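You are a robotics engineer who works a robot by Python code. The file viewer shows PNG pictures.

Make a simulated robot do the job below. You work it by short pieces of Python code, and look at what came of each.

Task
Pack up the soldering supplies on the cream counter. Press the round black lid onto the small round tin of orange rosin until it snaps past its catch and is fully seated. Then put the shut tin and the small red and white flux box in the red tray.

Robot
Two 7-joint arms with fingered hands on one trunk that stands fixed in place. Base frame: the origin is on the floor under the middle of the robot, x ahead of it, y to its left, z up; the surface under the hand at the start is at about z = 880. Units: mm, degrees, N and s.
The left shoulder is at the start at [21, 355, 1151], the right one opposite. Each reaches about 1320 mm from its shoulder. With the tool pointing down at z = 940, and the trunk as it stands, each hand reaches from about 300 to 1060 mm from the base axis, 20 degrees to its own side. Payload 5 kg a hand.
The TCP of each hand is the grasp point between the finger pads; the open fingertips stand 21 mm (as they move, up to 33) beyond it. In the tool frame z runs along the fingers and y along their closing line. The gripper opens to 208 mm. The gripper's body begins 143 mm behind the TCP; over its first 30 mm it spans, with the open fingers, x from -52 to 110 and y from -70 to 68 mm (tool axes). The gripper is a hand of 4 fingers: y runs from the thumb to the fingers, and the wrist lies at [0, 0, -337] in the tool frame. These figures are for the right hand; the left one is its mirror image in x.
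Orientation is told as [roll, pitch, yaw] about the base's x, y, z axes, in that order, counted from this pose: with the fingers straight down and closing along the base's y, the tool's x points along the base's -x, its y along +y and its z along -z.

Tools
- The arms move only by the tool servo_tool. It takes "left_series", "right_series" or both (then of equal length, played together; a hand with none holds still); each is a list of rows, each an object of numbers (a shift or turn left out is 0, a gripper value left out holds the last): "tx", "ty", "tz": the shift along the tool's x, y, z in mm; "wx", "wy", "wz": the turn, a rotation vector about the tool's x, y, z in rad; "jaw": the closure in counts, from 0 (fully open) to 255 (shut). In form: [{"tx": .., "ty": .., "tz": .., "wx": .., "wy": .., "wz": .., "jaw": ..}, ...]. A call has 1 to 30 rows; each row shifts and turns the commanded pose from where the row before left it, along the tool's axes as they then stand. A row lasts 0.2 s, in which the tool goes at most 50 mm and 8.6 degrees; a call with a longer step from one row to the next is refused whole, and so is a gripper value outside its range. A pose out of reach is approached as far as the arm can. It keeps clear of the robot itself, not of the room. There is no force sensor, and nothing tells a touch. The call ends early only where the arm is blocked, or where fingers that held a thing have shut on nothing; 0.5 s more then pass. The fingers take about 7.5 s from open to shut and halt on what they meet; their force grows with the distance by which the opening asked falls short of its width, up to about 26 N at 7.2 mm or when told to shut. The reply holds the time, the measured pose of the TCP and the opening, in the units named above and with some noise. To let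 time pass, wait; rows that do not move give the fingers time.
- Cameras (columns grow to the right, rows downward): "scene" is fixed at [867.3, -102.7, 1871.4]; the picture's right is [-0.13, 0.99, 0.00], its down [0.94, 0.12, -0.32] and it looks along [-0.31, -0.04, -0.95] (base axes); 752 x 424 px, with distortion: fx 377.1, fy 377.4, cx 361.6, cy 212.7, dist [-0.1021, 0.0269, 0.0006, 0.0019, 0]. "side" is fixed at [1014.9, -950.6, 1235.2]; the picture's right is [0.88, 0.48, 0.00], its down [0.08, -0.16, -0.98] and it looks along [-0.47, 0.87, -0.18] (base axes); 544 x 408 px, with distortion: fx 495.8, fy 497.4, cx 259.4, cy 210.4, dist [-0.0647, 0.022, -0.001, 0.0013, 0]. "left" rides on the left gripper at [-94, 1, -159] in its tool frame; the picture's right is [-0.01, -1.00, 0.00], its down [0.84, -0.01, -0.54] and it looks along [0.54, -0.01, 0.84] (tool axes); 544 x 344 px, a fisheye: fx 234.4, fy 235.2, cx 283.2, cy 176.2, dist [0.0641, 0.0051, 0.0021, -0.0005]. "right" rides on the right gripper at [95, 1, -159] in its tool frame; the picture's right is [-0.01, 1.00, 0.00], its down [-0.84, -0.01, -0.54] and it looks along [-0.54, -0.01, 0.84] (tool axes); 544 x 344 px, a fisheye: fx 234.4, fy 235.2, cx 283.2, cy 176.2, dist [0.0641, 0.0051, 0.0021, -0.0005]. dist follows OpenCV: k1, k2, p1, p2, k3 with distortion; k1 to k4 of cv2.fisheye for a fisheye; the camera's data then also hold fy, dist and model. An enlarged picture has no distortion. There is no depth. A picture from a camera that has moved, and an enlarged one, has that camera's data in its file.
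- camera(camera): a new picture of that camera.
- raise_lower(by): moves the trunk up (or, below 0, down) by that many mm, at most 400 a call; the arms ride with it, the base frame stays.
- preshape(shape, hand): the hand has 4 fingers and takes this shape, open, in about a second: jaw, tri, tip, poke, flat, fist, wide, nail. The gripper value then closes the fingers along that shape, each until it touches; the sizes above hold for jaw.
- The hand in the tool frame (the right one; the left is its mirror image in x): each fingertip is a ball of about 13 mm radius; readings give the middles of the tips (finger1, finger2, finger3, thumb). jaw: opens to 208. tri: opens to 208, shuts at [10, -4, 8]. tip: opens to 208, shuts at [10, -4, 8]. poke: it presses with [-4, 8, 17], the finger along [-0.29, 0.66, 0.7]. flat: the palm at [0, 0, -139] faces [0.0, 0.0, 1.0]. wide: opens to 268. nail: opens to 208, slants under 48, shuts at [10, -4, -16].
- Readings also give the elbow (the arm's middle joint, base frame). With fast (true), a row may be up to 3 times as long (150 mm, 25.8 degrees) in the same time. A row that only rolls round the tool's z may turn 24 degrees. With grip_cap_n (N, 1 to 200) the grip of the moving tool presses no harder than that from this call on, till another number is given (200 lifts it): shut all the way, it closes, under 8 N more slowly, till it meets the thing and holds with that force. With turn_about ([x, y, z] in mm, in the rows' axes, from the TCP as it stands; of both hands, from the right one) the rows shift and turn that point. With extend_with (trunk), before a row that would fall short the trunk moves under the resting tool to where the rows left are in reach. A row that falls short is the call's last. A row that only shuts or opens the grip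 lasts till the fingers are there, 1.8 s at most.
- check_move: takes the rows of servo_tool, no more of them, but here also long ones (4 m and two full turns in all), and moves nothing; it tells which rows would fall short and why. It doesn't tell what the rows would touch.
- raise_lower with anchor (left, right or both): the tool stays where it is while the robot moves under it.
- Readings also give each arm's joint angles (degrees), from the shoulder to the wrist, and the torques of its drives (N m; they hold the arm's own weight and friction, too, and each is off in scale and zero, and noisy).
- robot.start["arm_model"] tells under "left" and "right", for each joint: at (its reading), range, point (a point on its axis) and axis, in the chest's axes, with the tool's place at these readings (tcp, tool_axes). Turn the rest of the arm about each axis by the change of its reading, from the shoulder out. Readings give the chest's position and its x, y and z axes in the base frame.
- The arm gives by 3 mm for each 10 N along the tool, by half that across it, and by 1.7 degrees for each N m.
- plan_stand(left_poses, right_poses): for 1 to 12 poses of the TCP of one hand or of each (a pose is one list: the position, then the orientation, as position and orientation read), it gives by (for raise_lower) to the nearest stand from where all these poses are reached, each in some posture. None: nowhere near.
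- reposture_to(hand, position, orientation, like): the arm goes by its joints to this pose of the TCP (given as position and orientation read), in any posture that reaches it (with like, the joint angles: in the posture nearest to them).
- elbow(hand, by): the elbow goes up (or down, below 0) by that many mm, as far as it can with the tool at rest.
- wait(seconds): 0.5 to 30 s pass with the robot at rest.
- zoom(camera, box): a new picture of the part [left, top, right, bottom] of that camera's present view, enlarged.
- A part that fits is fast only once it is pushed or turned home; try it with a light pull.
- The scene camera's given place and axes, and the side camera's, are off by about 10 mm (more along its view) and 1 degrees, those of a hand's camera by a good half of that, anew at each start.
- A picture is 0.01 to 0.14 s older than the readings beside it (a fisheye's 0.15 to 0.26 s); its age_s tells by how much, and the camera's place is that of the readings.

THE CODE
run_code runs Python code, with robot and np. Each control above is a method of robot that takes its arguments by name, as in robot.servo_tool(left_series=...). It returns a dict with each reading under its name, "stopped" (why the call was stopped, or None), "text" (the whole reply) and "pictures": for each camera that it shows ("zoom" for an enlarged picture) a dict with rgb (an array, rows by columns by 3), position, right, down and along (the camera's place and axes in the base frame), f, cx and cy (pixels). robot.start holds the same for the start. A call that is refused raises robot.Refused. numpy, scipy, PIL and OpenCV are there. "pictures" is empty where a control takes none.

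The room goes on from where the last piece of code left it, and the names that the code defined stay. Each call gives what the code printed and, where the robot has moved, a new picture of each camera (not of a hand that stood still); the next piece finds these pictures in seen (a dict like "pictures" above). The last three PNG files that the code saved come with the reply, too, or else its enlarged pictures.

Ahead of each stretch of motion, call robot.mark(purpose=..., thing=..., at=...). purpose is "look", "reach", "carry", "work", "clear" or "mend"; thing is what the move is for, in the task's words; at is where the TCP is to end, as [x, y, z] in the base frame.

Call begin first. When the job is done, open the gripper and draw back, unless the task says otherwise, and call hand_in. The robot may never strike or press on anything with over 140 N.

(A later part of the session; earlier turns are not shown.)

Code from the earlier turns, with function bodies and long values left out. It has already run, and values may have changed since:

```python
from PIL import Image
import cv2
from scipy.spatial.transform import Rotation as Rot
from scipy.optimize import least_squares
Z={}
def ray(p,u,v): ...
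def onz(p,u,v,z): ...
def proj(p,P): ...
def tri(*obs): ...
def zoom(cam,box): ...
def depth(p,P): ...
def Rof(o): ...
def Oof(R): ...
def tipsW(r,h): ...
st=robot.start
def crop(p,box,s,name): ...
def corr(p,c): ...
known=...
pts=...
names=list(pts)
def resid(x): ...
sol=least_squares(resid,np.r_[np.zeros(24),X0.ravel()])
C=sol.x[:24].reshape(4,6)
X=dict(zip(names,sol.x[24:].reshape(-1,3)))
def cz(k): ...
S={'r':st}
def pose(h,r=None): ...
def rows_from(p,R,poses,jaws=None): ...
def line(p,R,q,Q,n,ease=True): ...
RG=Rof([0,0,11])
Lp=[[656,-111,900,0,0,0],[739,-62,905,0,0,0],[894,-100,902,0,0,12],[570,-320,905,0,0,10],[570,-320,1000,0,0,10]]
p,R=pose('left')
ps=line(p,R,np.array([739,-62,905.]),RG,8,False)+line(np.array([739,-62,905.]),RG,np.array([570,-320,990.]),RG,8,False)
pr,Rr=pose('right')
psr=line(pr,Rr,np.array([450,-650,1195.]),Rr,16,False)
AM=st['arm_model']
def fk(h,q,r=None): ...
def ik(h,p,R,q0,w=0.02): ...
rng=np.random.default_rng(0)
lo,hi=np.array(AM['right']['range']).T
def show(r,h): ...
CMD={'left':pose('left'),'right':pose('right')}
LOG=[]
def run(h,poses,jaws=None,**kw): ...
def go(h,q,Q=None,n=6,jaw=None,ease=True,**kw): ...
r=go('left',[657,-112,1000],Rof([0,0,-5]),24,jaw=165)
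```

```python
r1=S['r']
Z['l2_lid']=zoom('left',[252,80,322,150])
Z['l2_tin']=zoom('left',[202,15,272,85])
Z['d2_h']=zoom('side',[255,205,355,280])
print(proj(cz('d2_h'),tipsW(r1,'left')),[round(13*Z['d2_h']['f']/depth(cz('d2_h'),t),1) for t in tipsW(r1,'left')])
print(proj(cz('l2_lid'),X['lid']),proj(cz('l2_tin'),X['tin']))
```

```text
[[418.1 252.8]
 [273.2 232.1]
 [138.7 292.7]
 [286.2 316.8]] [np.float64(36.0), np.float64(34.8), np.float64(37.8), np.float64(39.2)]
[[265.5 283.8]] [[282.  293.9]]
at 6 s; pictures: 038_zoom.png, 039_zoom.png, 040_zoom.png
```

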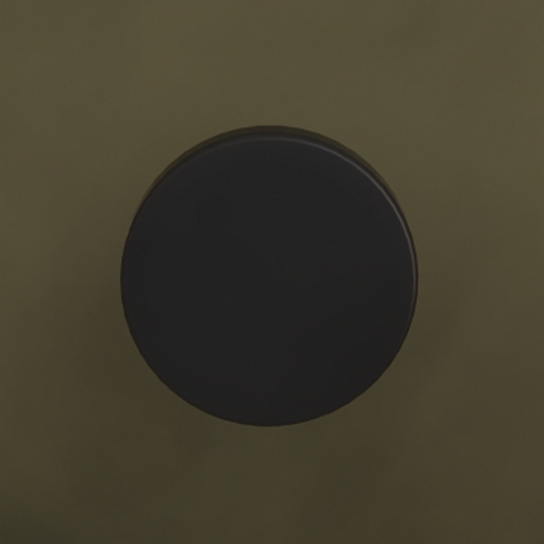

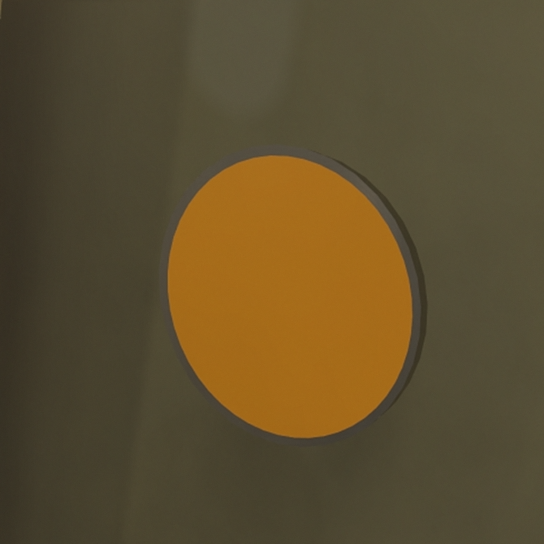

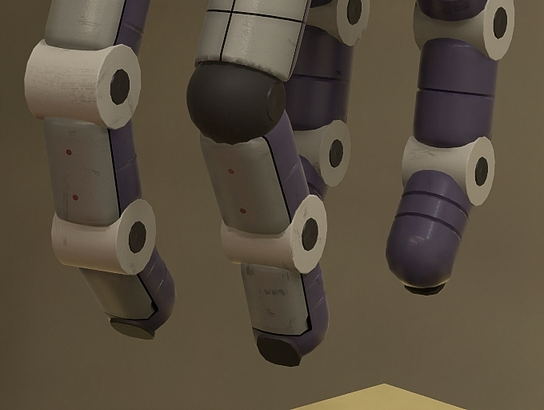

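```python
def ontool(p,u,v,r,h,axis,val):
    P,R=pose(h,r); o,d=ray(p,u,v); o=R.T@(o-P); d=R.T@d
    return o+d*(val-o[axis])/d[axis]
k=cz('d2_h')
for u,v,x in [(310,234,-43),(272,102,-43),(138,236,15),(119,86,14),(483,170,-43),(503,17,-44),(425,294,-29),(282,366,-29),(134,338,29)]:
    print((u,v),ontool(k,u,v,r1,'left',0,x))
k=cz('d_rh')
for u,v,x in [(153,243,-43),(182,129,-44),(82,241,15),(493,234,-43),(474,137,-44),(113,345,-29),(112,316,-29)]:
    print('open',(u,v),ontool(k,u,v,st,'right',0,x))
print(proj(corr(robot.camera(camera='right')['pictures']['right'],C[3]),tipsW(r1,'left')))
Z['d2_t']=zoom('side',[268,240,348,280])
Z['l2_f']=zoom('left',[170,95,390,225])
Z['r2_f']=zoom('right',[345,140,445,230])
```

```text
(310, 234) [-43.  -60.  -23.8]
(272, 102) [-43.  -85.8 -72.1]
(138, 236) [ 15.  -71.7 -18.2]
(119, 86) [ 14.  -84.4 -71.3]
(483, 170) [-43.   75.5 -17.6]
(503, 17) [-44.   89.  -72.3]
(425, 294) [-29.   57.2  26.7]
(282, 366) [-29.  -52.9  24.7]
(134, 338) [ 29.  -51.8  24.2]
open (153, 243) [ -43.  -113.5  -26.1]
open (182, 129) [-44.  -95.4 -77.5]
open (82, 241) [  15.  -114.4  -26.3]
open (493, 234) [-43.  108.7 -25.3]
open (474, 137) [-44.   94.  -78.3]
open (113, 345) [ -29.  -128.5   20.2]
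open (112, 316) [ -29.  -128.1    6.9]
[[419.8 175. ]
 [423.8 149.4]
 [377.2 155.2]
 [375.1 181. ]]
at 6 s; pictures: 042_zoom.png, 043_zoom.png, 044_zoom.png
```

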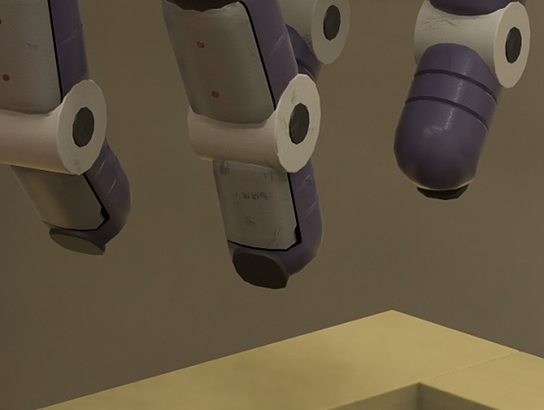

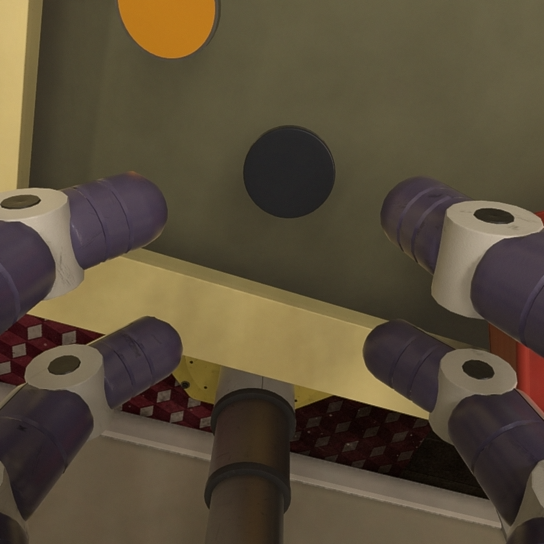

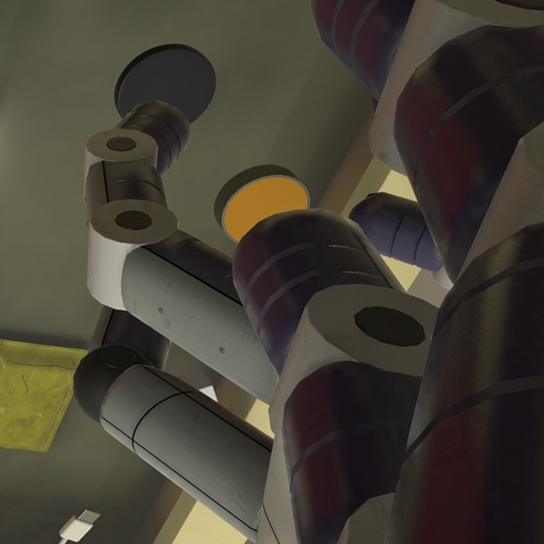

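```python
RL=Rof([0,0,-5])
tgt=X['lid']-RL@np.array([-29.3,0,0]); print(tgt)
robot.mark(purpose="reach",thing="round black lid",at=[float(tgt[0]),float(tgt[1]),880])
r=robot.preshape(shape="nail",hand="left"); S['r']=r; show(r,'left')
p,R=CMD['left']
n=30; ps=[]
for i in range(1,n+1):
    s=i/n; e=0.5-0.5*np.cos(np.pi*s); ez=0.5-0.5*np.cos(np.pi*s**1.8)
    ps.append((np.r_[p[:2]+(tgt[:2]-p[:2])*e,p[2]+(925-p[2])*ez],RL))
r2=run('left',ps,[191]*n)
```

```text
[ 637.1 -114.9  884.7]
t 6.8 stopped None
  position [656.6, -112.5, 998.8]
  orientation [0.3, -0.3, -5.2]
  finger_gap 196.2
  fingertips [[-28.8, 115.3, 8.9], [29.0, 114.5, 8.9], [28.3, -114.9, 9.2], [-29.0, -115.2, 8.9]]
  joint angles [110.4, 1.7, -95.4, 77.8, -69.6, 89.8, -19.9]
  joint torques [61.73, 0.12, 28.83, -11.84, -1.33, 0.5, 0.13]
  chest [1.2, -0.8, 1150.6]
t 15.7 stopped None
  position [637.5, -114.2, 925.1]
  orientation [0.2, -0.3, -5.1]
  finger_gap 52.7
  fingertips [[-29.6, 37.8, -11.9], [29.6, 38.2, -12.1], [28.8, -37.7, -12.2], [-29.1, -38.0, -11.1]]
  joint angles [107.2, 2.2, -98.6, 83.2, -72.4, 84.6, -16.3]
  joint torques [61.11, -0.95, 30.35, -8.97, -1.38, 0.34, 0.07]
  chest [1.1, -0.8, 1150.4]
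["left joints allow a turn about the tool's z of: [150.0, -200.0]"]
at 16 s; pictures: scene, left, side
```

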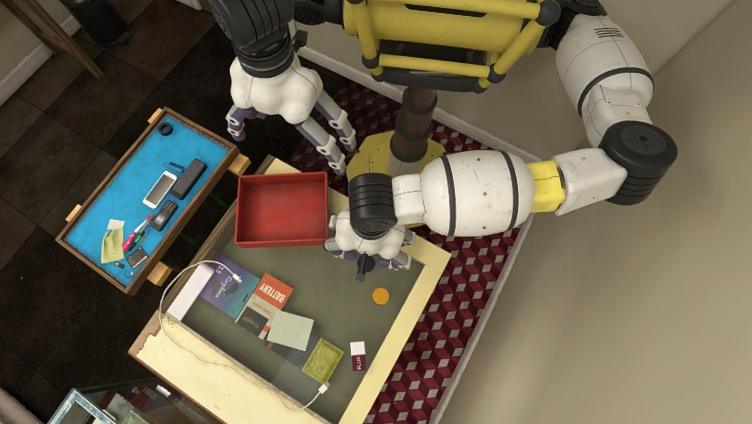

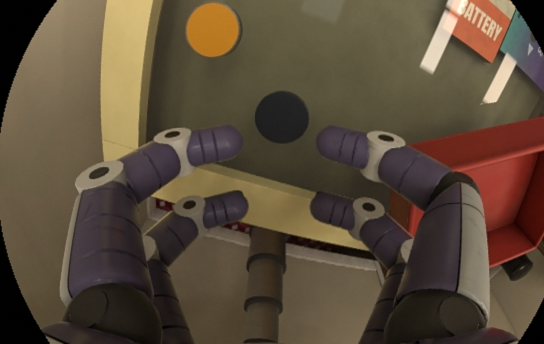

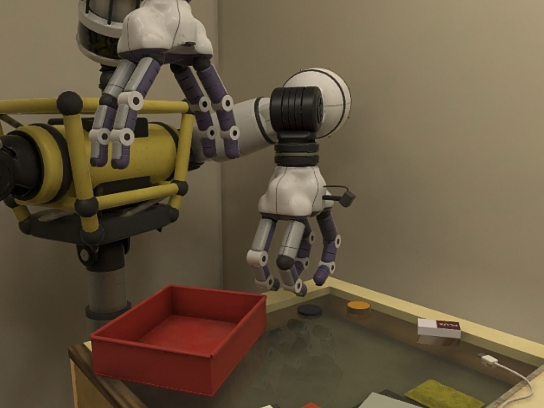

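```python
Z['l3_f']=zoom('left',[190,70,375,230])
Z['d3_t']=zoom('side',[245,255,335,322])
Z['s3']=zoom('scene',[300,205,420,290])
T2=tipsW(r2,'left'); print(T2)
for k in ('l3_f','d3_t'):
    print(k,proj(cz(k),T2),[round(13*Z[k]['f']/depth(cz(k),t),1) for t in T2],proj(cz(k),X['lid']))
Z['l3_tin']=zoom('left',[178,0,250,66])
for k in ('l3_f','d3_t','s3'): Image.fromarray(Z[k]['rgb']).resize((Z[k]['rgb'].shape[1]*2,Z[k]['rgb'].shape[0]*2),Image.BICUBIC).save(k+'.png')
```

```text
[[ 670.3  -79.2  937.3]
 [ 611.3  -73.6  937.2]
 [ 605.4 -149.2  937. ]
 [ 663.  -154.7  936.2]]
l3_f [[120.9 255.4]
 [142.7 433.9]
 [389.8 434.9]
 [415.3 259.5]] [np.float64(50.7), np.float64(42.3), np.float64(42.3), np.float64(50.3)] [[272.5 194.2]]
d3_t [[447.9 139.3]
 [291.4 110.7]
 [175.  172. ]
 [334.4 206.7]] [np.float64(39.6), np.float64(38.3), np.float64(40.9), np.float64(42.3)] [[389.7 327.8]]
at 16 s; pictures: l3_f.png, d3_t.png, s3.png
```

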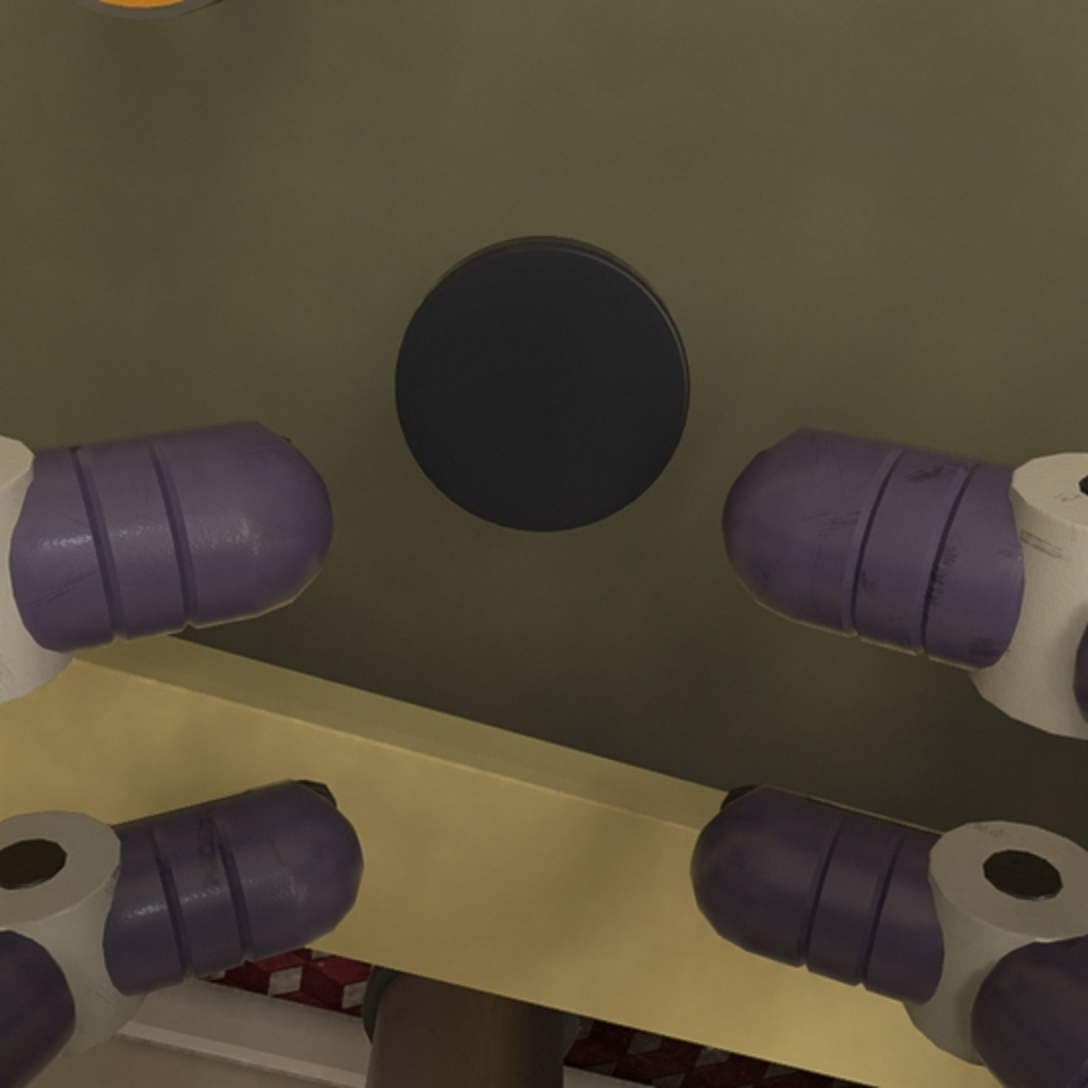

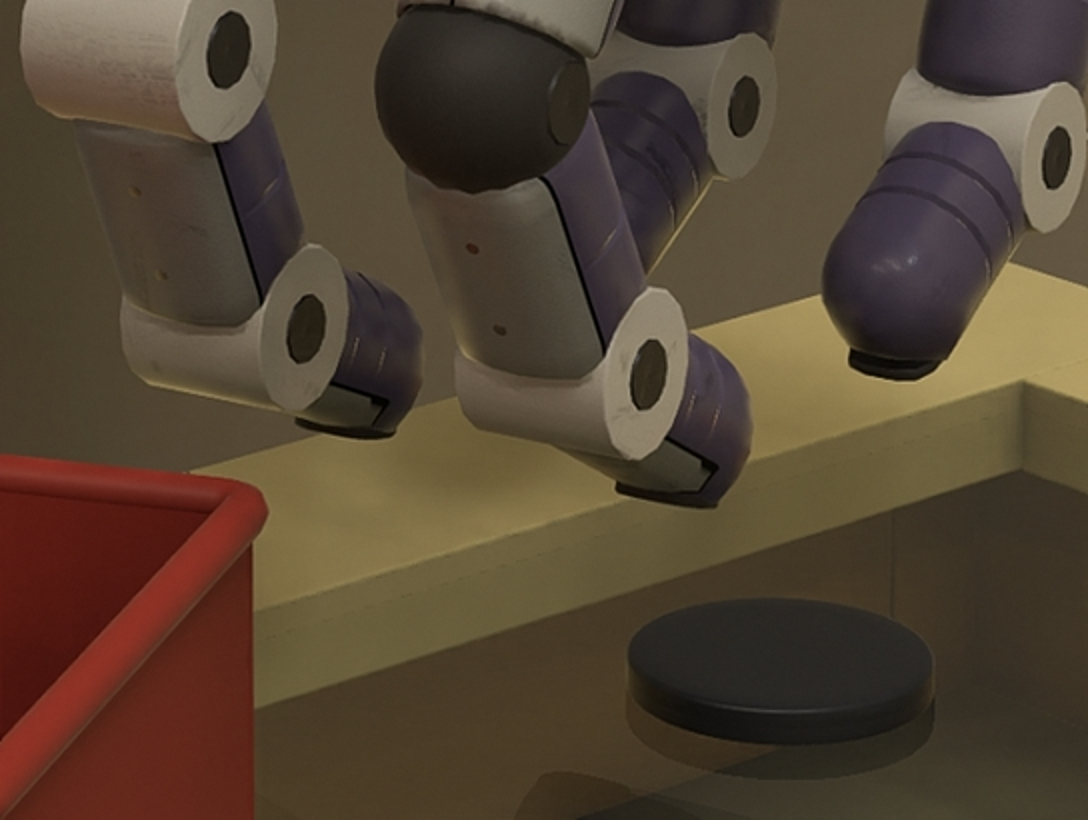

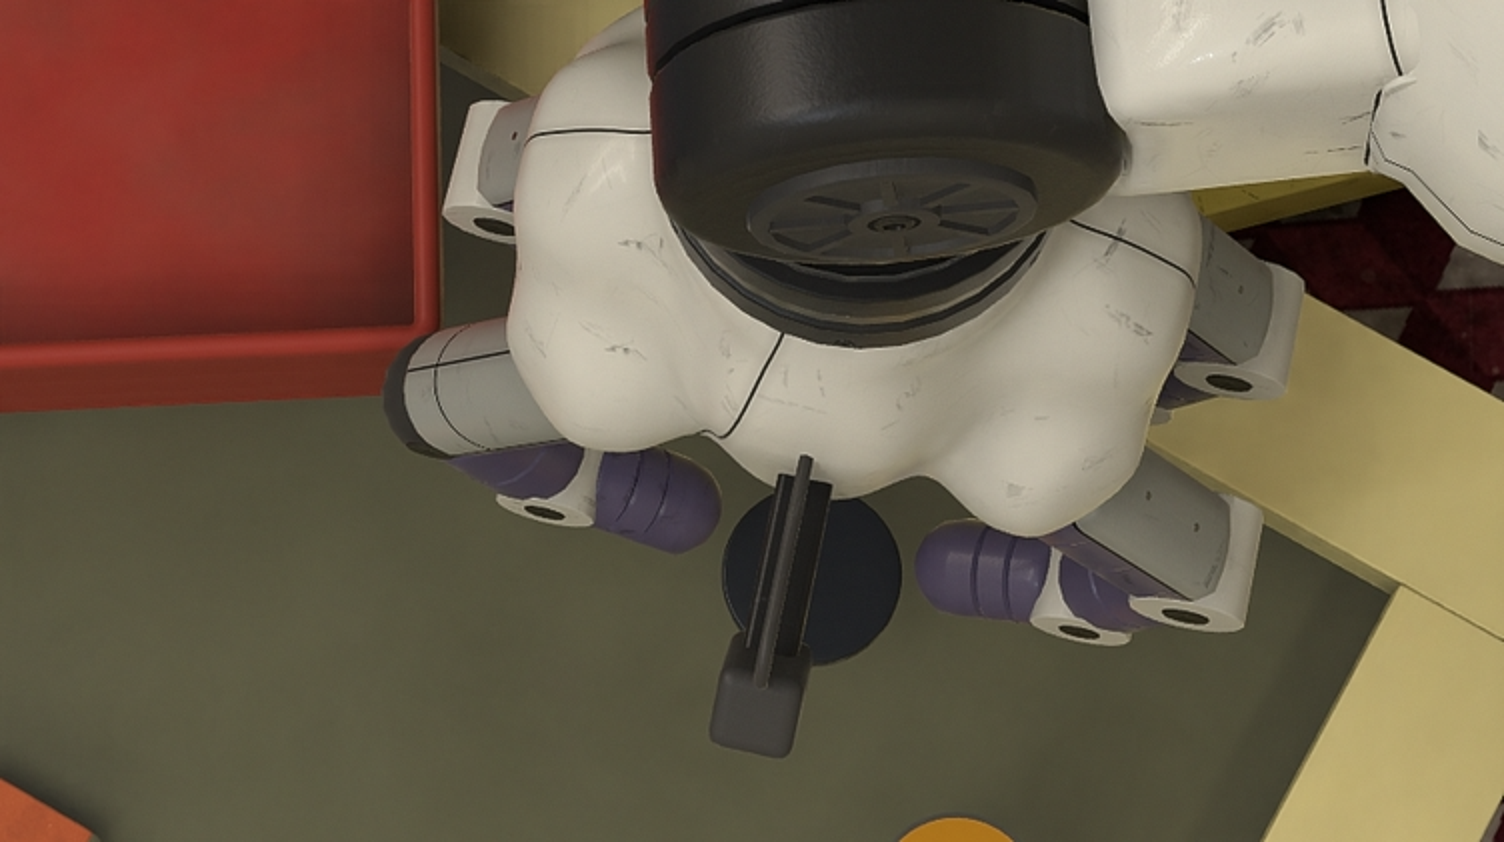

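```python
def orange_pts(p):
    im=p['rgb'].astype(float); sc=im[...,0]-im[...,2]
    m=(sc>0.5*(np.percentile(sc,99.5)+10))&(im[...,2]<0.45*im[...,0])&(im[...,1]>0.5*im[...,0])
    cs,_=cv2.findContours(m.astype(np.uint8),cv2.RETR_EXTERNAL,cv2.CHAIN_APPROX_NONE)
    return max(cs,key=cv2.contourArea)[:,0].astype(float)
def circfit(P):
    A=np.c_[2*P[:,:2],np.ones(len(P))]; s=np.linalg.lstsq(A,(P[:,:2]**2).sum(1),rcond=None)[0]
    return s[:2],np.sqrt(s[2]+s[:2]@s[:2])
def tin_center_px(k,z=890.5):
    p=cz(k); P=np.array([onz(p,u,v,z) for u,v in orange_pts(p)]); c,rad=circfit(P)
    return proj(p,np.r_[c,z])[0],c,rad
np.set_printoptions(precision=2,suppress=True)
pts['tin']=[('r_lt',302,363)]
for k in ('s_lt','d_tin','l_lt','l2_tin','l3_tin'):
    uv,c,rad=tin_center_px(k); print(k,uv,c,rad); pts['tin'].append((k,*uv))
pts['lid']+= [('l2_lid',268.5,279),('l3_f',270,193.3)]
known+=[('l3_f',T2[0],115,260),('l3_f',T2[1],138.5,436.5),('l3_f',T2[2],388.5,437),('l3_f',T2[3],412.3,263),('d3_t',T2[0],450.5,140),('d3_t',T2[3],334,207)]
sol=least_squares(resid,sol.x)
C=sol.x[:24].reshape(4,6); X=dict(zip(names,sol.x[24:].reshape(-1,3)))
print(C); print(X); print(np.sqrt((sol.fun**2).mean()), np.abs(sol.fun).max())
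for k in ('l2_tin','l3_tin'): print(tin_center_px(k,X['tin'][2]))
for k,u,v in pts['lid'][-2:]: print(onz(cz(k),u,v,X['lid'][2]))
# heights from the side camera: front edge of each thing
def zfront(k,c,rad,u,v):
    p=cz(k); o,d=ray(p,u,v); h=d[:2]/np.linalg.norm(d[:2]); t=((c[:2]-o[:2])@h-rad)/np.linalg.norm(d[:2]); return (o+t*d)[2]
print('lid bottom',zfront('d_lid',X['lid'],24.4,266,276),'top',zfront('d_lid',X['lid'],-23.9,266,111),'refl',zfront('d_lid',X['lid'],24.4,266,315))
print('tin bottom',zfront('d_tin',X['tin'],23.4,267,309.5),'top',zfront('d_tin',X['tin'],23.4,267,235),'refl',zfront('d_tin',X['tin'],23.4,267,383))
print('lid dia',np.linalg.norm(onz(cz('l3_f'),197.5,193,884.5)-onz(cz('l3_f'),345,193,880)))
k=cz('d3_t')
for u,v,x in [(324,187,-43),(283,51,-44),(152.5,164,15),(114,24.5,14),(528,79,-43)]: print(ontool(k,u,v,r2,'left',0,x))
```

```text
s_lt [405.03 292.97] [748.86 -68.63] 21.321523736707114
d_tin [266.7  176.01] [748.79 -68.38] 21.504894665181197
l_lt [182.27 209.17] [748.19 -68.31] 21.200084843642188
l2_tin [290.05 303.13] [747.41 -69.55] 21.203900634998718
l3_tin [282.65 283.41] [746.6  -68.36] 21.22412792371415
[[ -1.72  -2.46 -12.86   0.65  -0.05  -0.3 ]
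 [ -2.82  -2.64 -11.87   0.16  -0.22   0.47]
 [  3.34  -0.93  -2.91  -0.15  -0.39   0.05]
 [ -1.16   3.98  -5.29  -0.43  -0.65  -0.07]]
{'lid': array([ 666.85, -118.11,  884.38]), 'tin': array([748.68, -69.27, 890.47]), 'fc_in': array([648.12,  41.4 , 879.79]), 'fc_out': array([612.14, 110.16, 880.06]), 'b0': array([ 874.27, -131.52,  894.3 ]), 'b1': array([866.9 , -97.8 , 894.45]), 'b2': array([934.71, -82.53, 894.37]), 'b3': array([ 942.01, -116.15,  894.26]), 't0': array([ 485.53, -494.36,  939.64]), 't1': array([ 443.04, -259.68,  939.31]), 't2': array([ 628.21, -226.88,  937.44]), 't3': array([ 670.2 , -461.37,  938.66])}
0.5935178506478209 1.6208776642223346
(array([290.03, 303.15]), array([748.61, -70.11]), np.float64(21.319125856425604))
(array([282.62, 283.46]), array([748.09, -68.98]), np.float64(21.377368108653094))
[ 667.65 -118.7   884.38]
[ 667.4  -117.5   884.38]
lid bottom 879.6740156148687 top 885.5768193929157 refl 873.9328882476409
tin bottom 879.4772315270214 top 890.5153558479697 refl 868.5441175735305
lid dia 49.49350432661148
[-43.   -69.53 -28.72]
[-44.   -95.18 -76.84]
[ 15.   -72.68 -26.83]
[ 14.   -94.53 -76.26]
[-43.    69.9  -25.94]
at 16 s; pictures: none, as the robot has not moved
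```

```python
RL=Rof([0,3,-8])
LID=np.array([667.3,-117.8])
tgt=np.r_[LID,901]-RL@np.array([-29.3,0,-12]); print(tgt)
r3=go('left',tgt,RL,7,jaw=197)
print(tipsW(r3,'left'))
def look(cam,box,name,s=2):
    Z[name]=zoom(cam,box); a=Z[name]['rgb']
    Image.fromarray(a).resize((a.shape[1]*s,a.shape[0]*s),Image.BICUBIC).save(name+'.png'); return cz(name)
k=look('left',[205,85,355,205],'l4'); k=look('side',[270,275,340,328],'d4')
```

```text
[ 637.7  -113.64  890.55]
t 17.4 stopped None
  position [637.6, -112.6, 890.1]
  orientation [0.0, 2.8, -7.7]
  finger_gap 47.5
  fingertips [[-28.9, 35.8, -15.6], [28.5, 35.6, -14.9], [29.0, -36.5, -14.8], [-28.6, -36.2, -16.2]]
  joint angles [104.2, 1.8, -99.2, 81.3, -72.1, 84.7, -20.4]
  joint torques [62.72, -1.14, 30.51, -8.04, -1.18, 0.44, 0.33]
  chest [1.1, -0.7, 1150.4]
["left joints allow a turn about the tool's z of: [150.0, -210.0]"]
[[ 671.76  -81.09  904.27]
 [ 614.88  -73.6   906.37]
 [ 604.72 -144.99  906.3 ]
 [ 661.84 -152.41  904.88]]
at 17 s; pictures: scene, left, side, l4.png, d4.png
```

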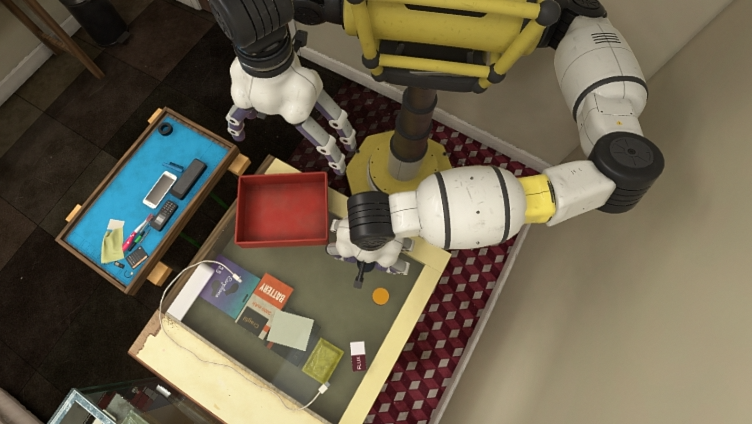

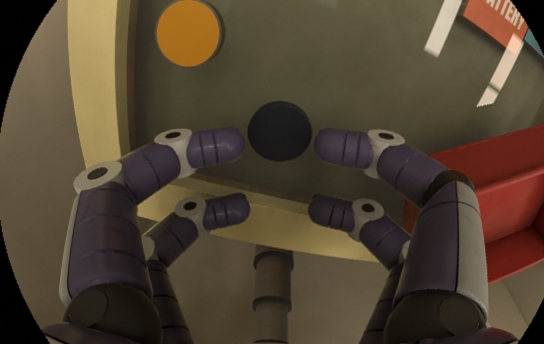

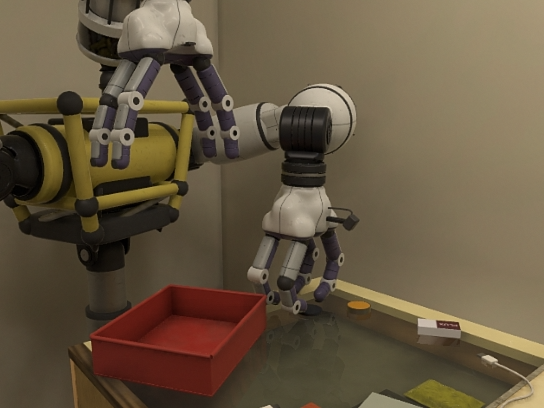

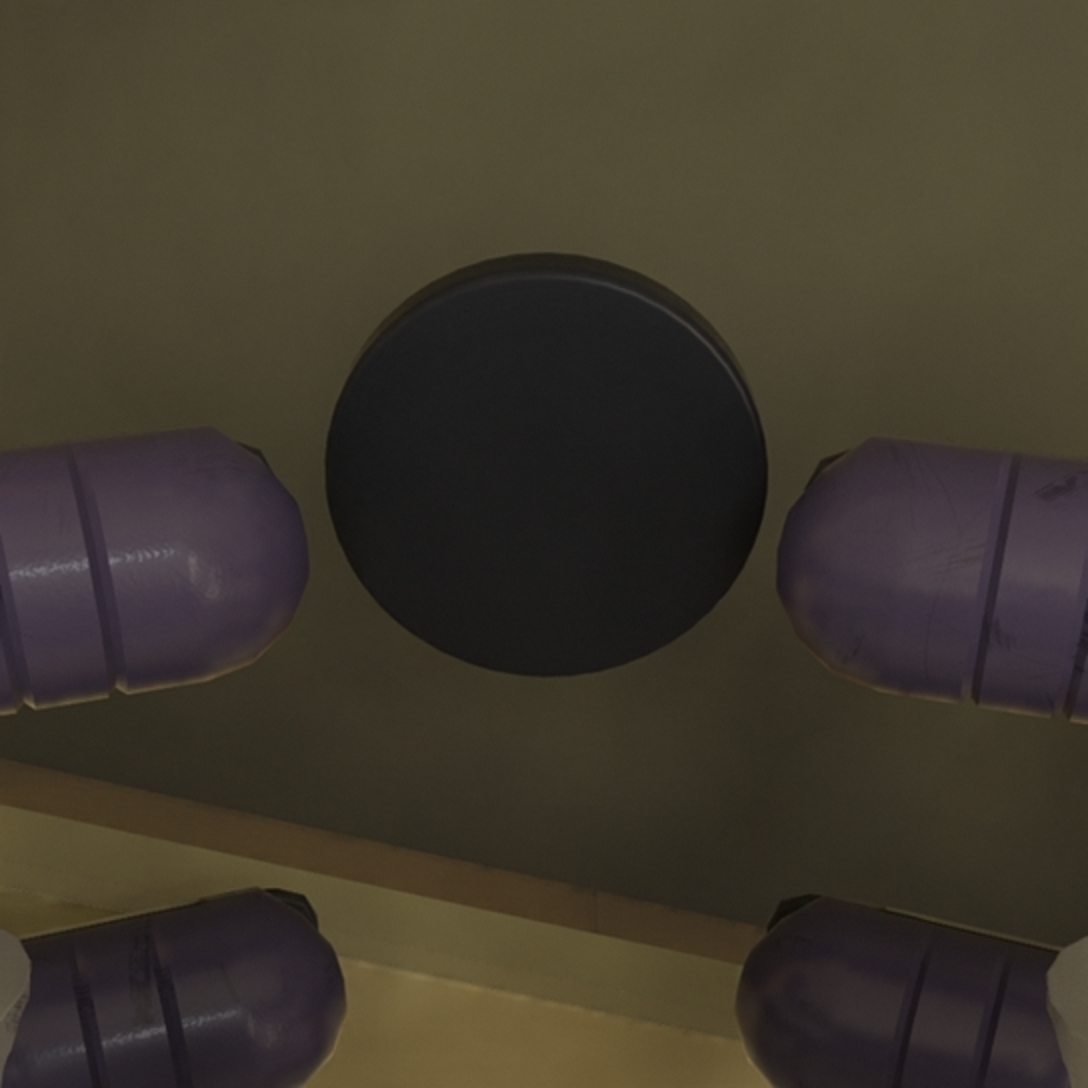

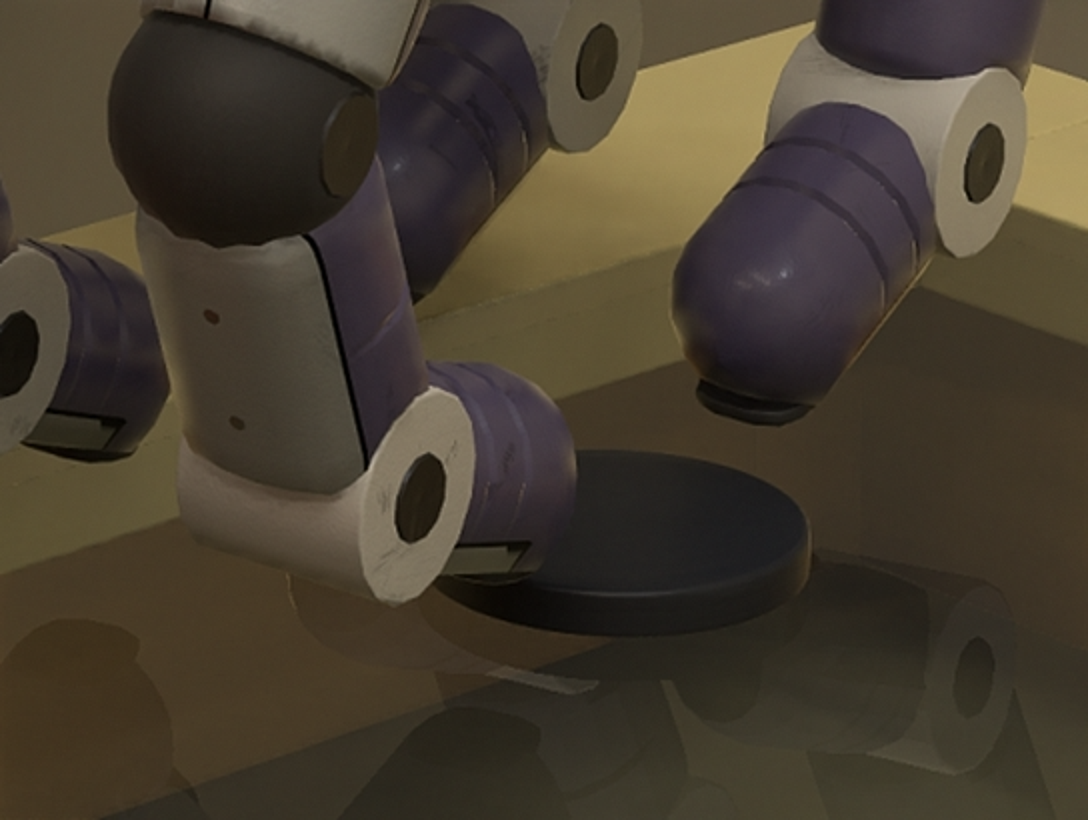

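```python
L=onz(cz('l4'),272.8,236,885); mid=tipsW(r3,'left')[[0,3]].mean(0); print(L,mid)
d=L-mid; d[2]=893.2-mid[2]; print(d)
r4=go('left',CMD['left'][0]+d,None,5)
print(CMD['left'][0],tipsW(r4,'left'))
k=look('left',[205,85,355,205],'l5'); k=look('side',[270,280,340,333],'d5')
```

```text
[ 668.35 -116.45  885.  ] [ 666.8  -116.75  904.58]
[  1.56   0.3  -11.38]
t 18.7 stopped None
  position [639.5, -112.7, 878.5]
  orientation [0.0, 2.7, -7.6]
  finger_gap 47.6
  fingertips [[-29.2, 35.2, -16.3], [28.5, 35.6, -14.9], [29.0, -36.5, -14.8], [-28.6, -36.2, -16.2]]
  joint angles [103.5, 1.6, -99.7, 81.2, -72.8, 84.1, -20.4]
  joint torques [62.07, -3.08, 29.37, -7.93, -0.91, 0.4, 0.21]
  chest [1.1, -0.7, 1150.4]
["left joints allow a turn about the tool's z of: [150.0, -210.0]"]
[ 639.26 -113.34  879.17] [[ 673.83  -81.77  893.41]
 [ 616.69  -73.74  894.73]
 [ 606.65 -145.14  894.65]
 [ 663.79 -152.46  893.33]]
at 19 s; pictures: scene, left, side, l5.png, d5.png
```

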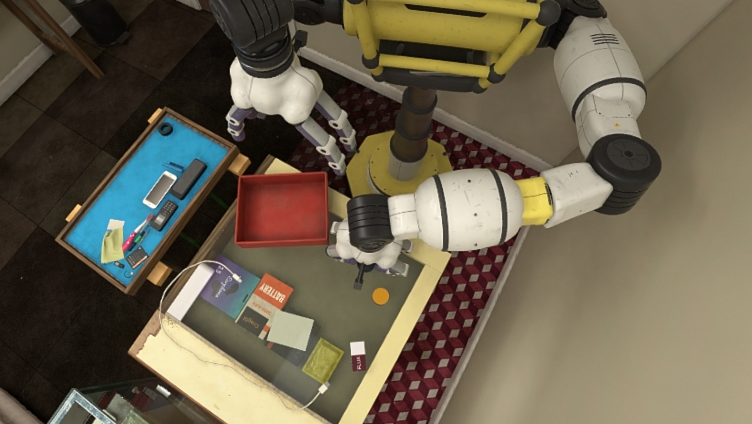

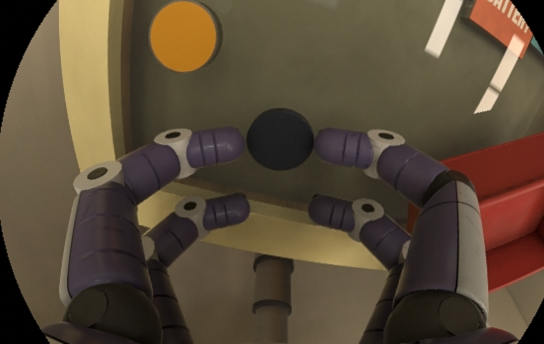

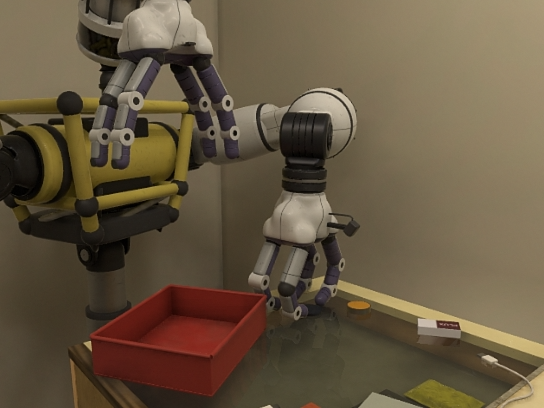

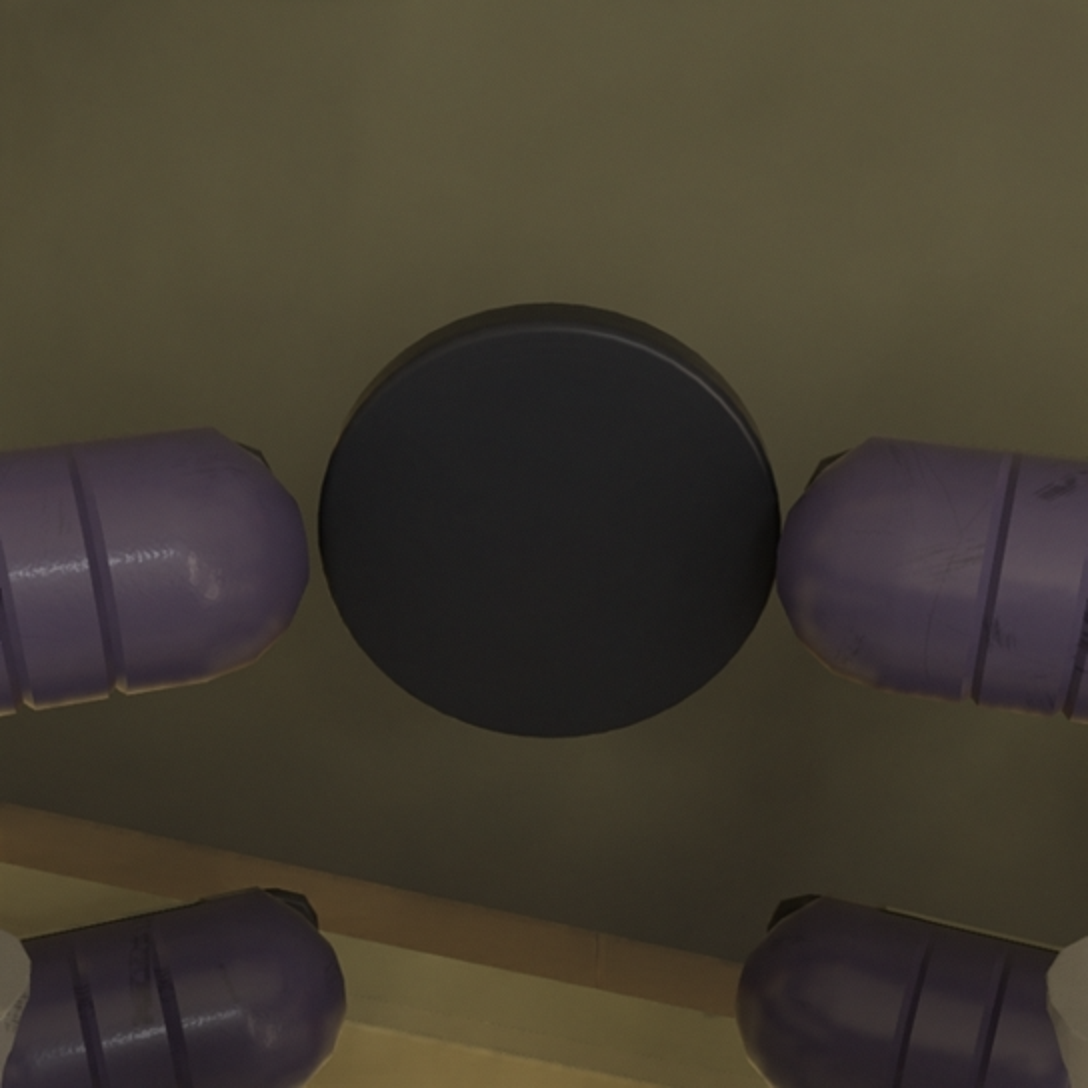

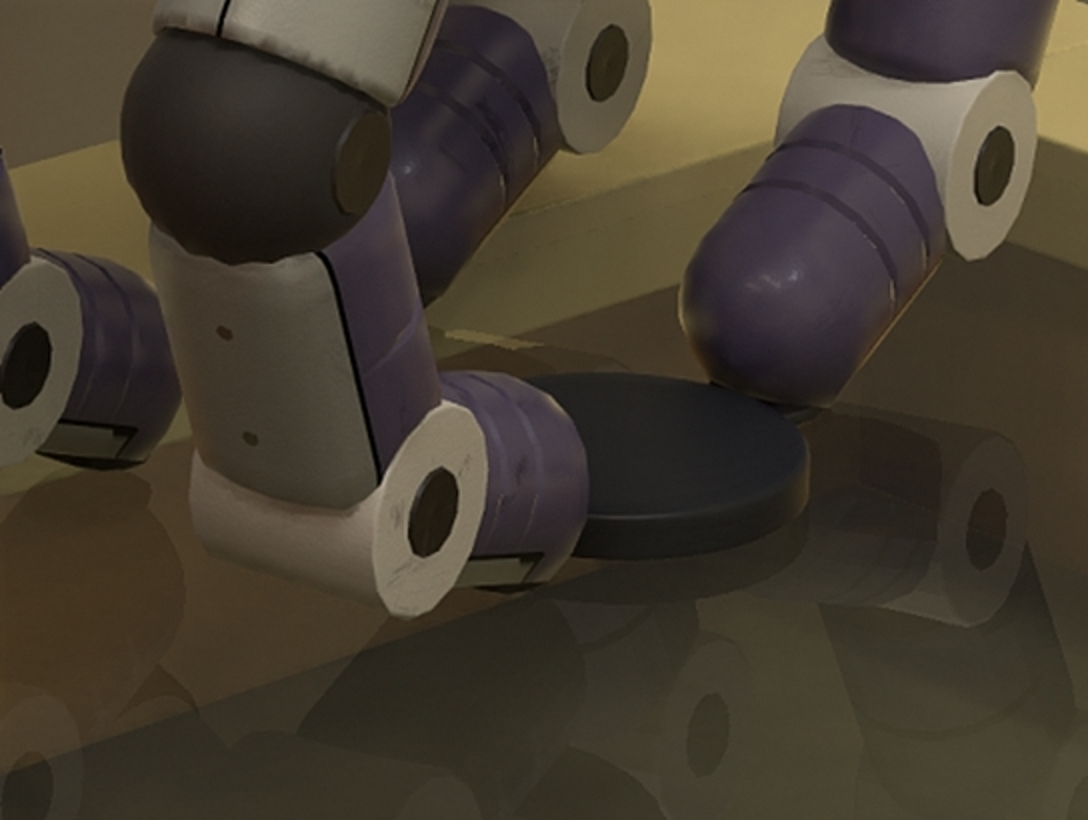

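```python
for kk,rr,a,b in (('d4',r3,(984,163),(975,677)),('d5',r4,(993,167),(986,529))):
    k=cz(kk); P,R=pose('left',rr)
    t=ontool(k,a[0]/2,a[1]/2,rr,'left',0,-43); W=P+R@t
    o,d=ray(k,b[0]/2,b[1]/2); s=np.linalg.norm(W[:2]-o[:2])/np.linalg.norm(d[:2]); W2=o+s*d
    print(t,W,W2,(W[2]+W2[2])/2,(W[2]-W2[2])/2)
print(onz(cz('l5'),274.3,263.5,885),tipsW(r4,'left')[[0,3]].mean(0))
k=cz('l5'); P=np.array([onz(k,u/2,v/2,885) for u,v in [(319,530),(549,738),(778,535),(390,680),(712,680)]]); print(circfit(P))
P=np.array([onz(k,u/2,v/2,880) for u,v in [(549,303)]]); print(P)
Z['l5_tin']=zoom('left',[145,0,230,80]); print(tin_center_px('l5_tin'))
```

```text
[-43.    67.97 -27.61] [690.6  -51.18 915.58] [690.66 -51.16 844.27] 879.9217838085974 35.65677602376081
[-43.    67.5  -28.43] [692.33 -51.65 904.88] [692.3  -51.66 854.7 ] 879.7897754281394 25.087466255437164
[ 667.63 -116.89  885.  ] [ 668.81 -117.11  893.37]
(array([ 665.05, -116.57]), np.float64(24.35490804556453))
[[ 689.67 -119.74  880.  ]]
(array([277.23, 295.02]), array([747.9, -67.6]), np.float64(21.521172830761486))
at 19 s; pictures: 060_zoom.png
```

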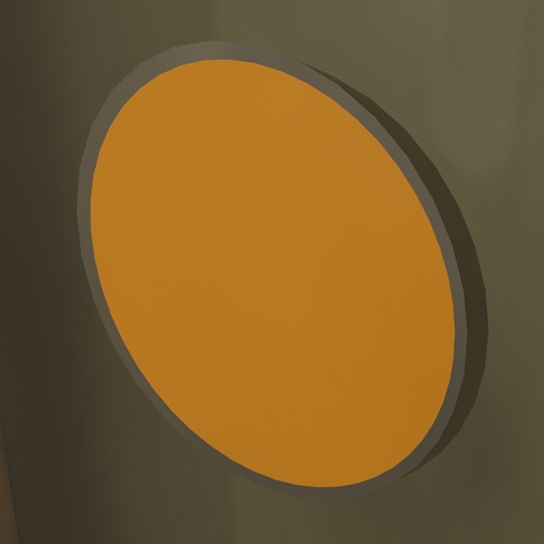

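```python
r5=go('left',CMD['left'][0]+[-3.3,0.2,-0.8],None,2)
print(CMD['left'][0],tipsW(r5,'left'))
k=look('side',[270,280,340,333],'d6a')
r6=run('left',[CMD['left']],[255],grip_cap_n=5)
print(tipsW(r6,'left'))
k=look('left',[205,85,355,205],'l6'); k=look('side',[270,280,340,333],'d6')
```

```text
t 19.6 stopped None
  position [635.9, -114.0, 877.9]
  orientation [0.1, 2.6, -7.7]
  finger_gap 47.6
  fingertips [[-29.2, 35.2, -16.3], [28.5, 35.6, -14.9], [29.0, -36.5, -14.8], [-30.0, -37.4, -16.6]]
  joint angles [103.6, 1.8, -99.7, 81.8, -72.9, 84.0, -20.0]
  joint torques [60.65, -2.18, 27.48, -8.53, -0.84, 0.78, 0.2]
  chest [1.1, -0.8, 1150.4]
["left joints allow a turn about the tool's z of: [150.0, -210.0]"]
[ 635.96 -113.14  878.37] [[ 670.25  -83.15  892.92]
 [ 613.13  -75.02  894.14]
 [ 602.96 -146.4   893.94]
 [ 661.33 -155.21  893.06]]
t 21.6 stopped None
  position [635.8, -114.0, 877.9]
  orientation [0.0, 2.6, -7.7]
  finger_gap 31.5
  fingertips [[-29.0, 33.3, -16.8], [29.4, 11.5, -17.0], [28.7, -11.5, -16.9], [-28.6, -34.7, -16.8]]
  joint angles [103.5, 1.9, -99.6, 81.9, -72.9, 83.9, -20.0]
  joint torques [59.84, -3.48, 29.18, -8.62, -1.15, 0.73, 0.02]
  chest [1.1, -0.8, 1150.4]
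["left joints allow a turn about the tool's z of: [150.0, -210.0]"]
[[ 669.73  -84.98  893.37]
 [ 609.    -98.77  896.22]
 [ 606.61 -121.66  896.08]
 [ 660.22 -152.32  893.39]]
at 22 s; pictures: scene, left, side, d6a.png, l6.png, d6.png
```

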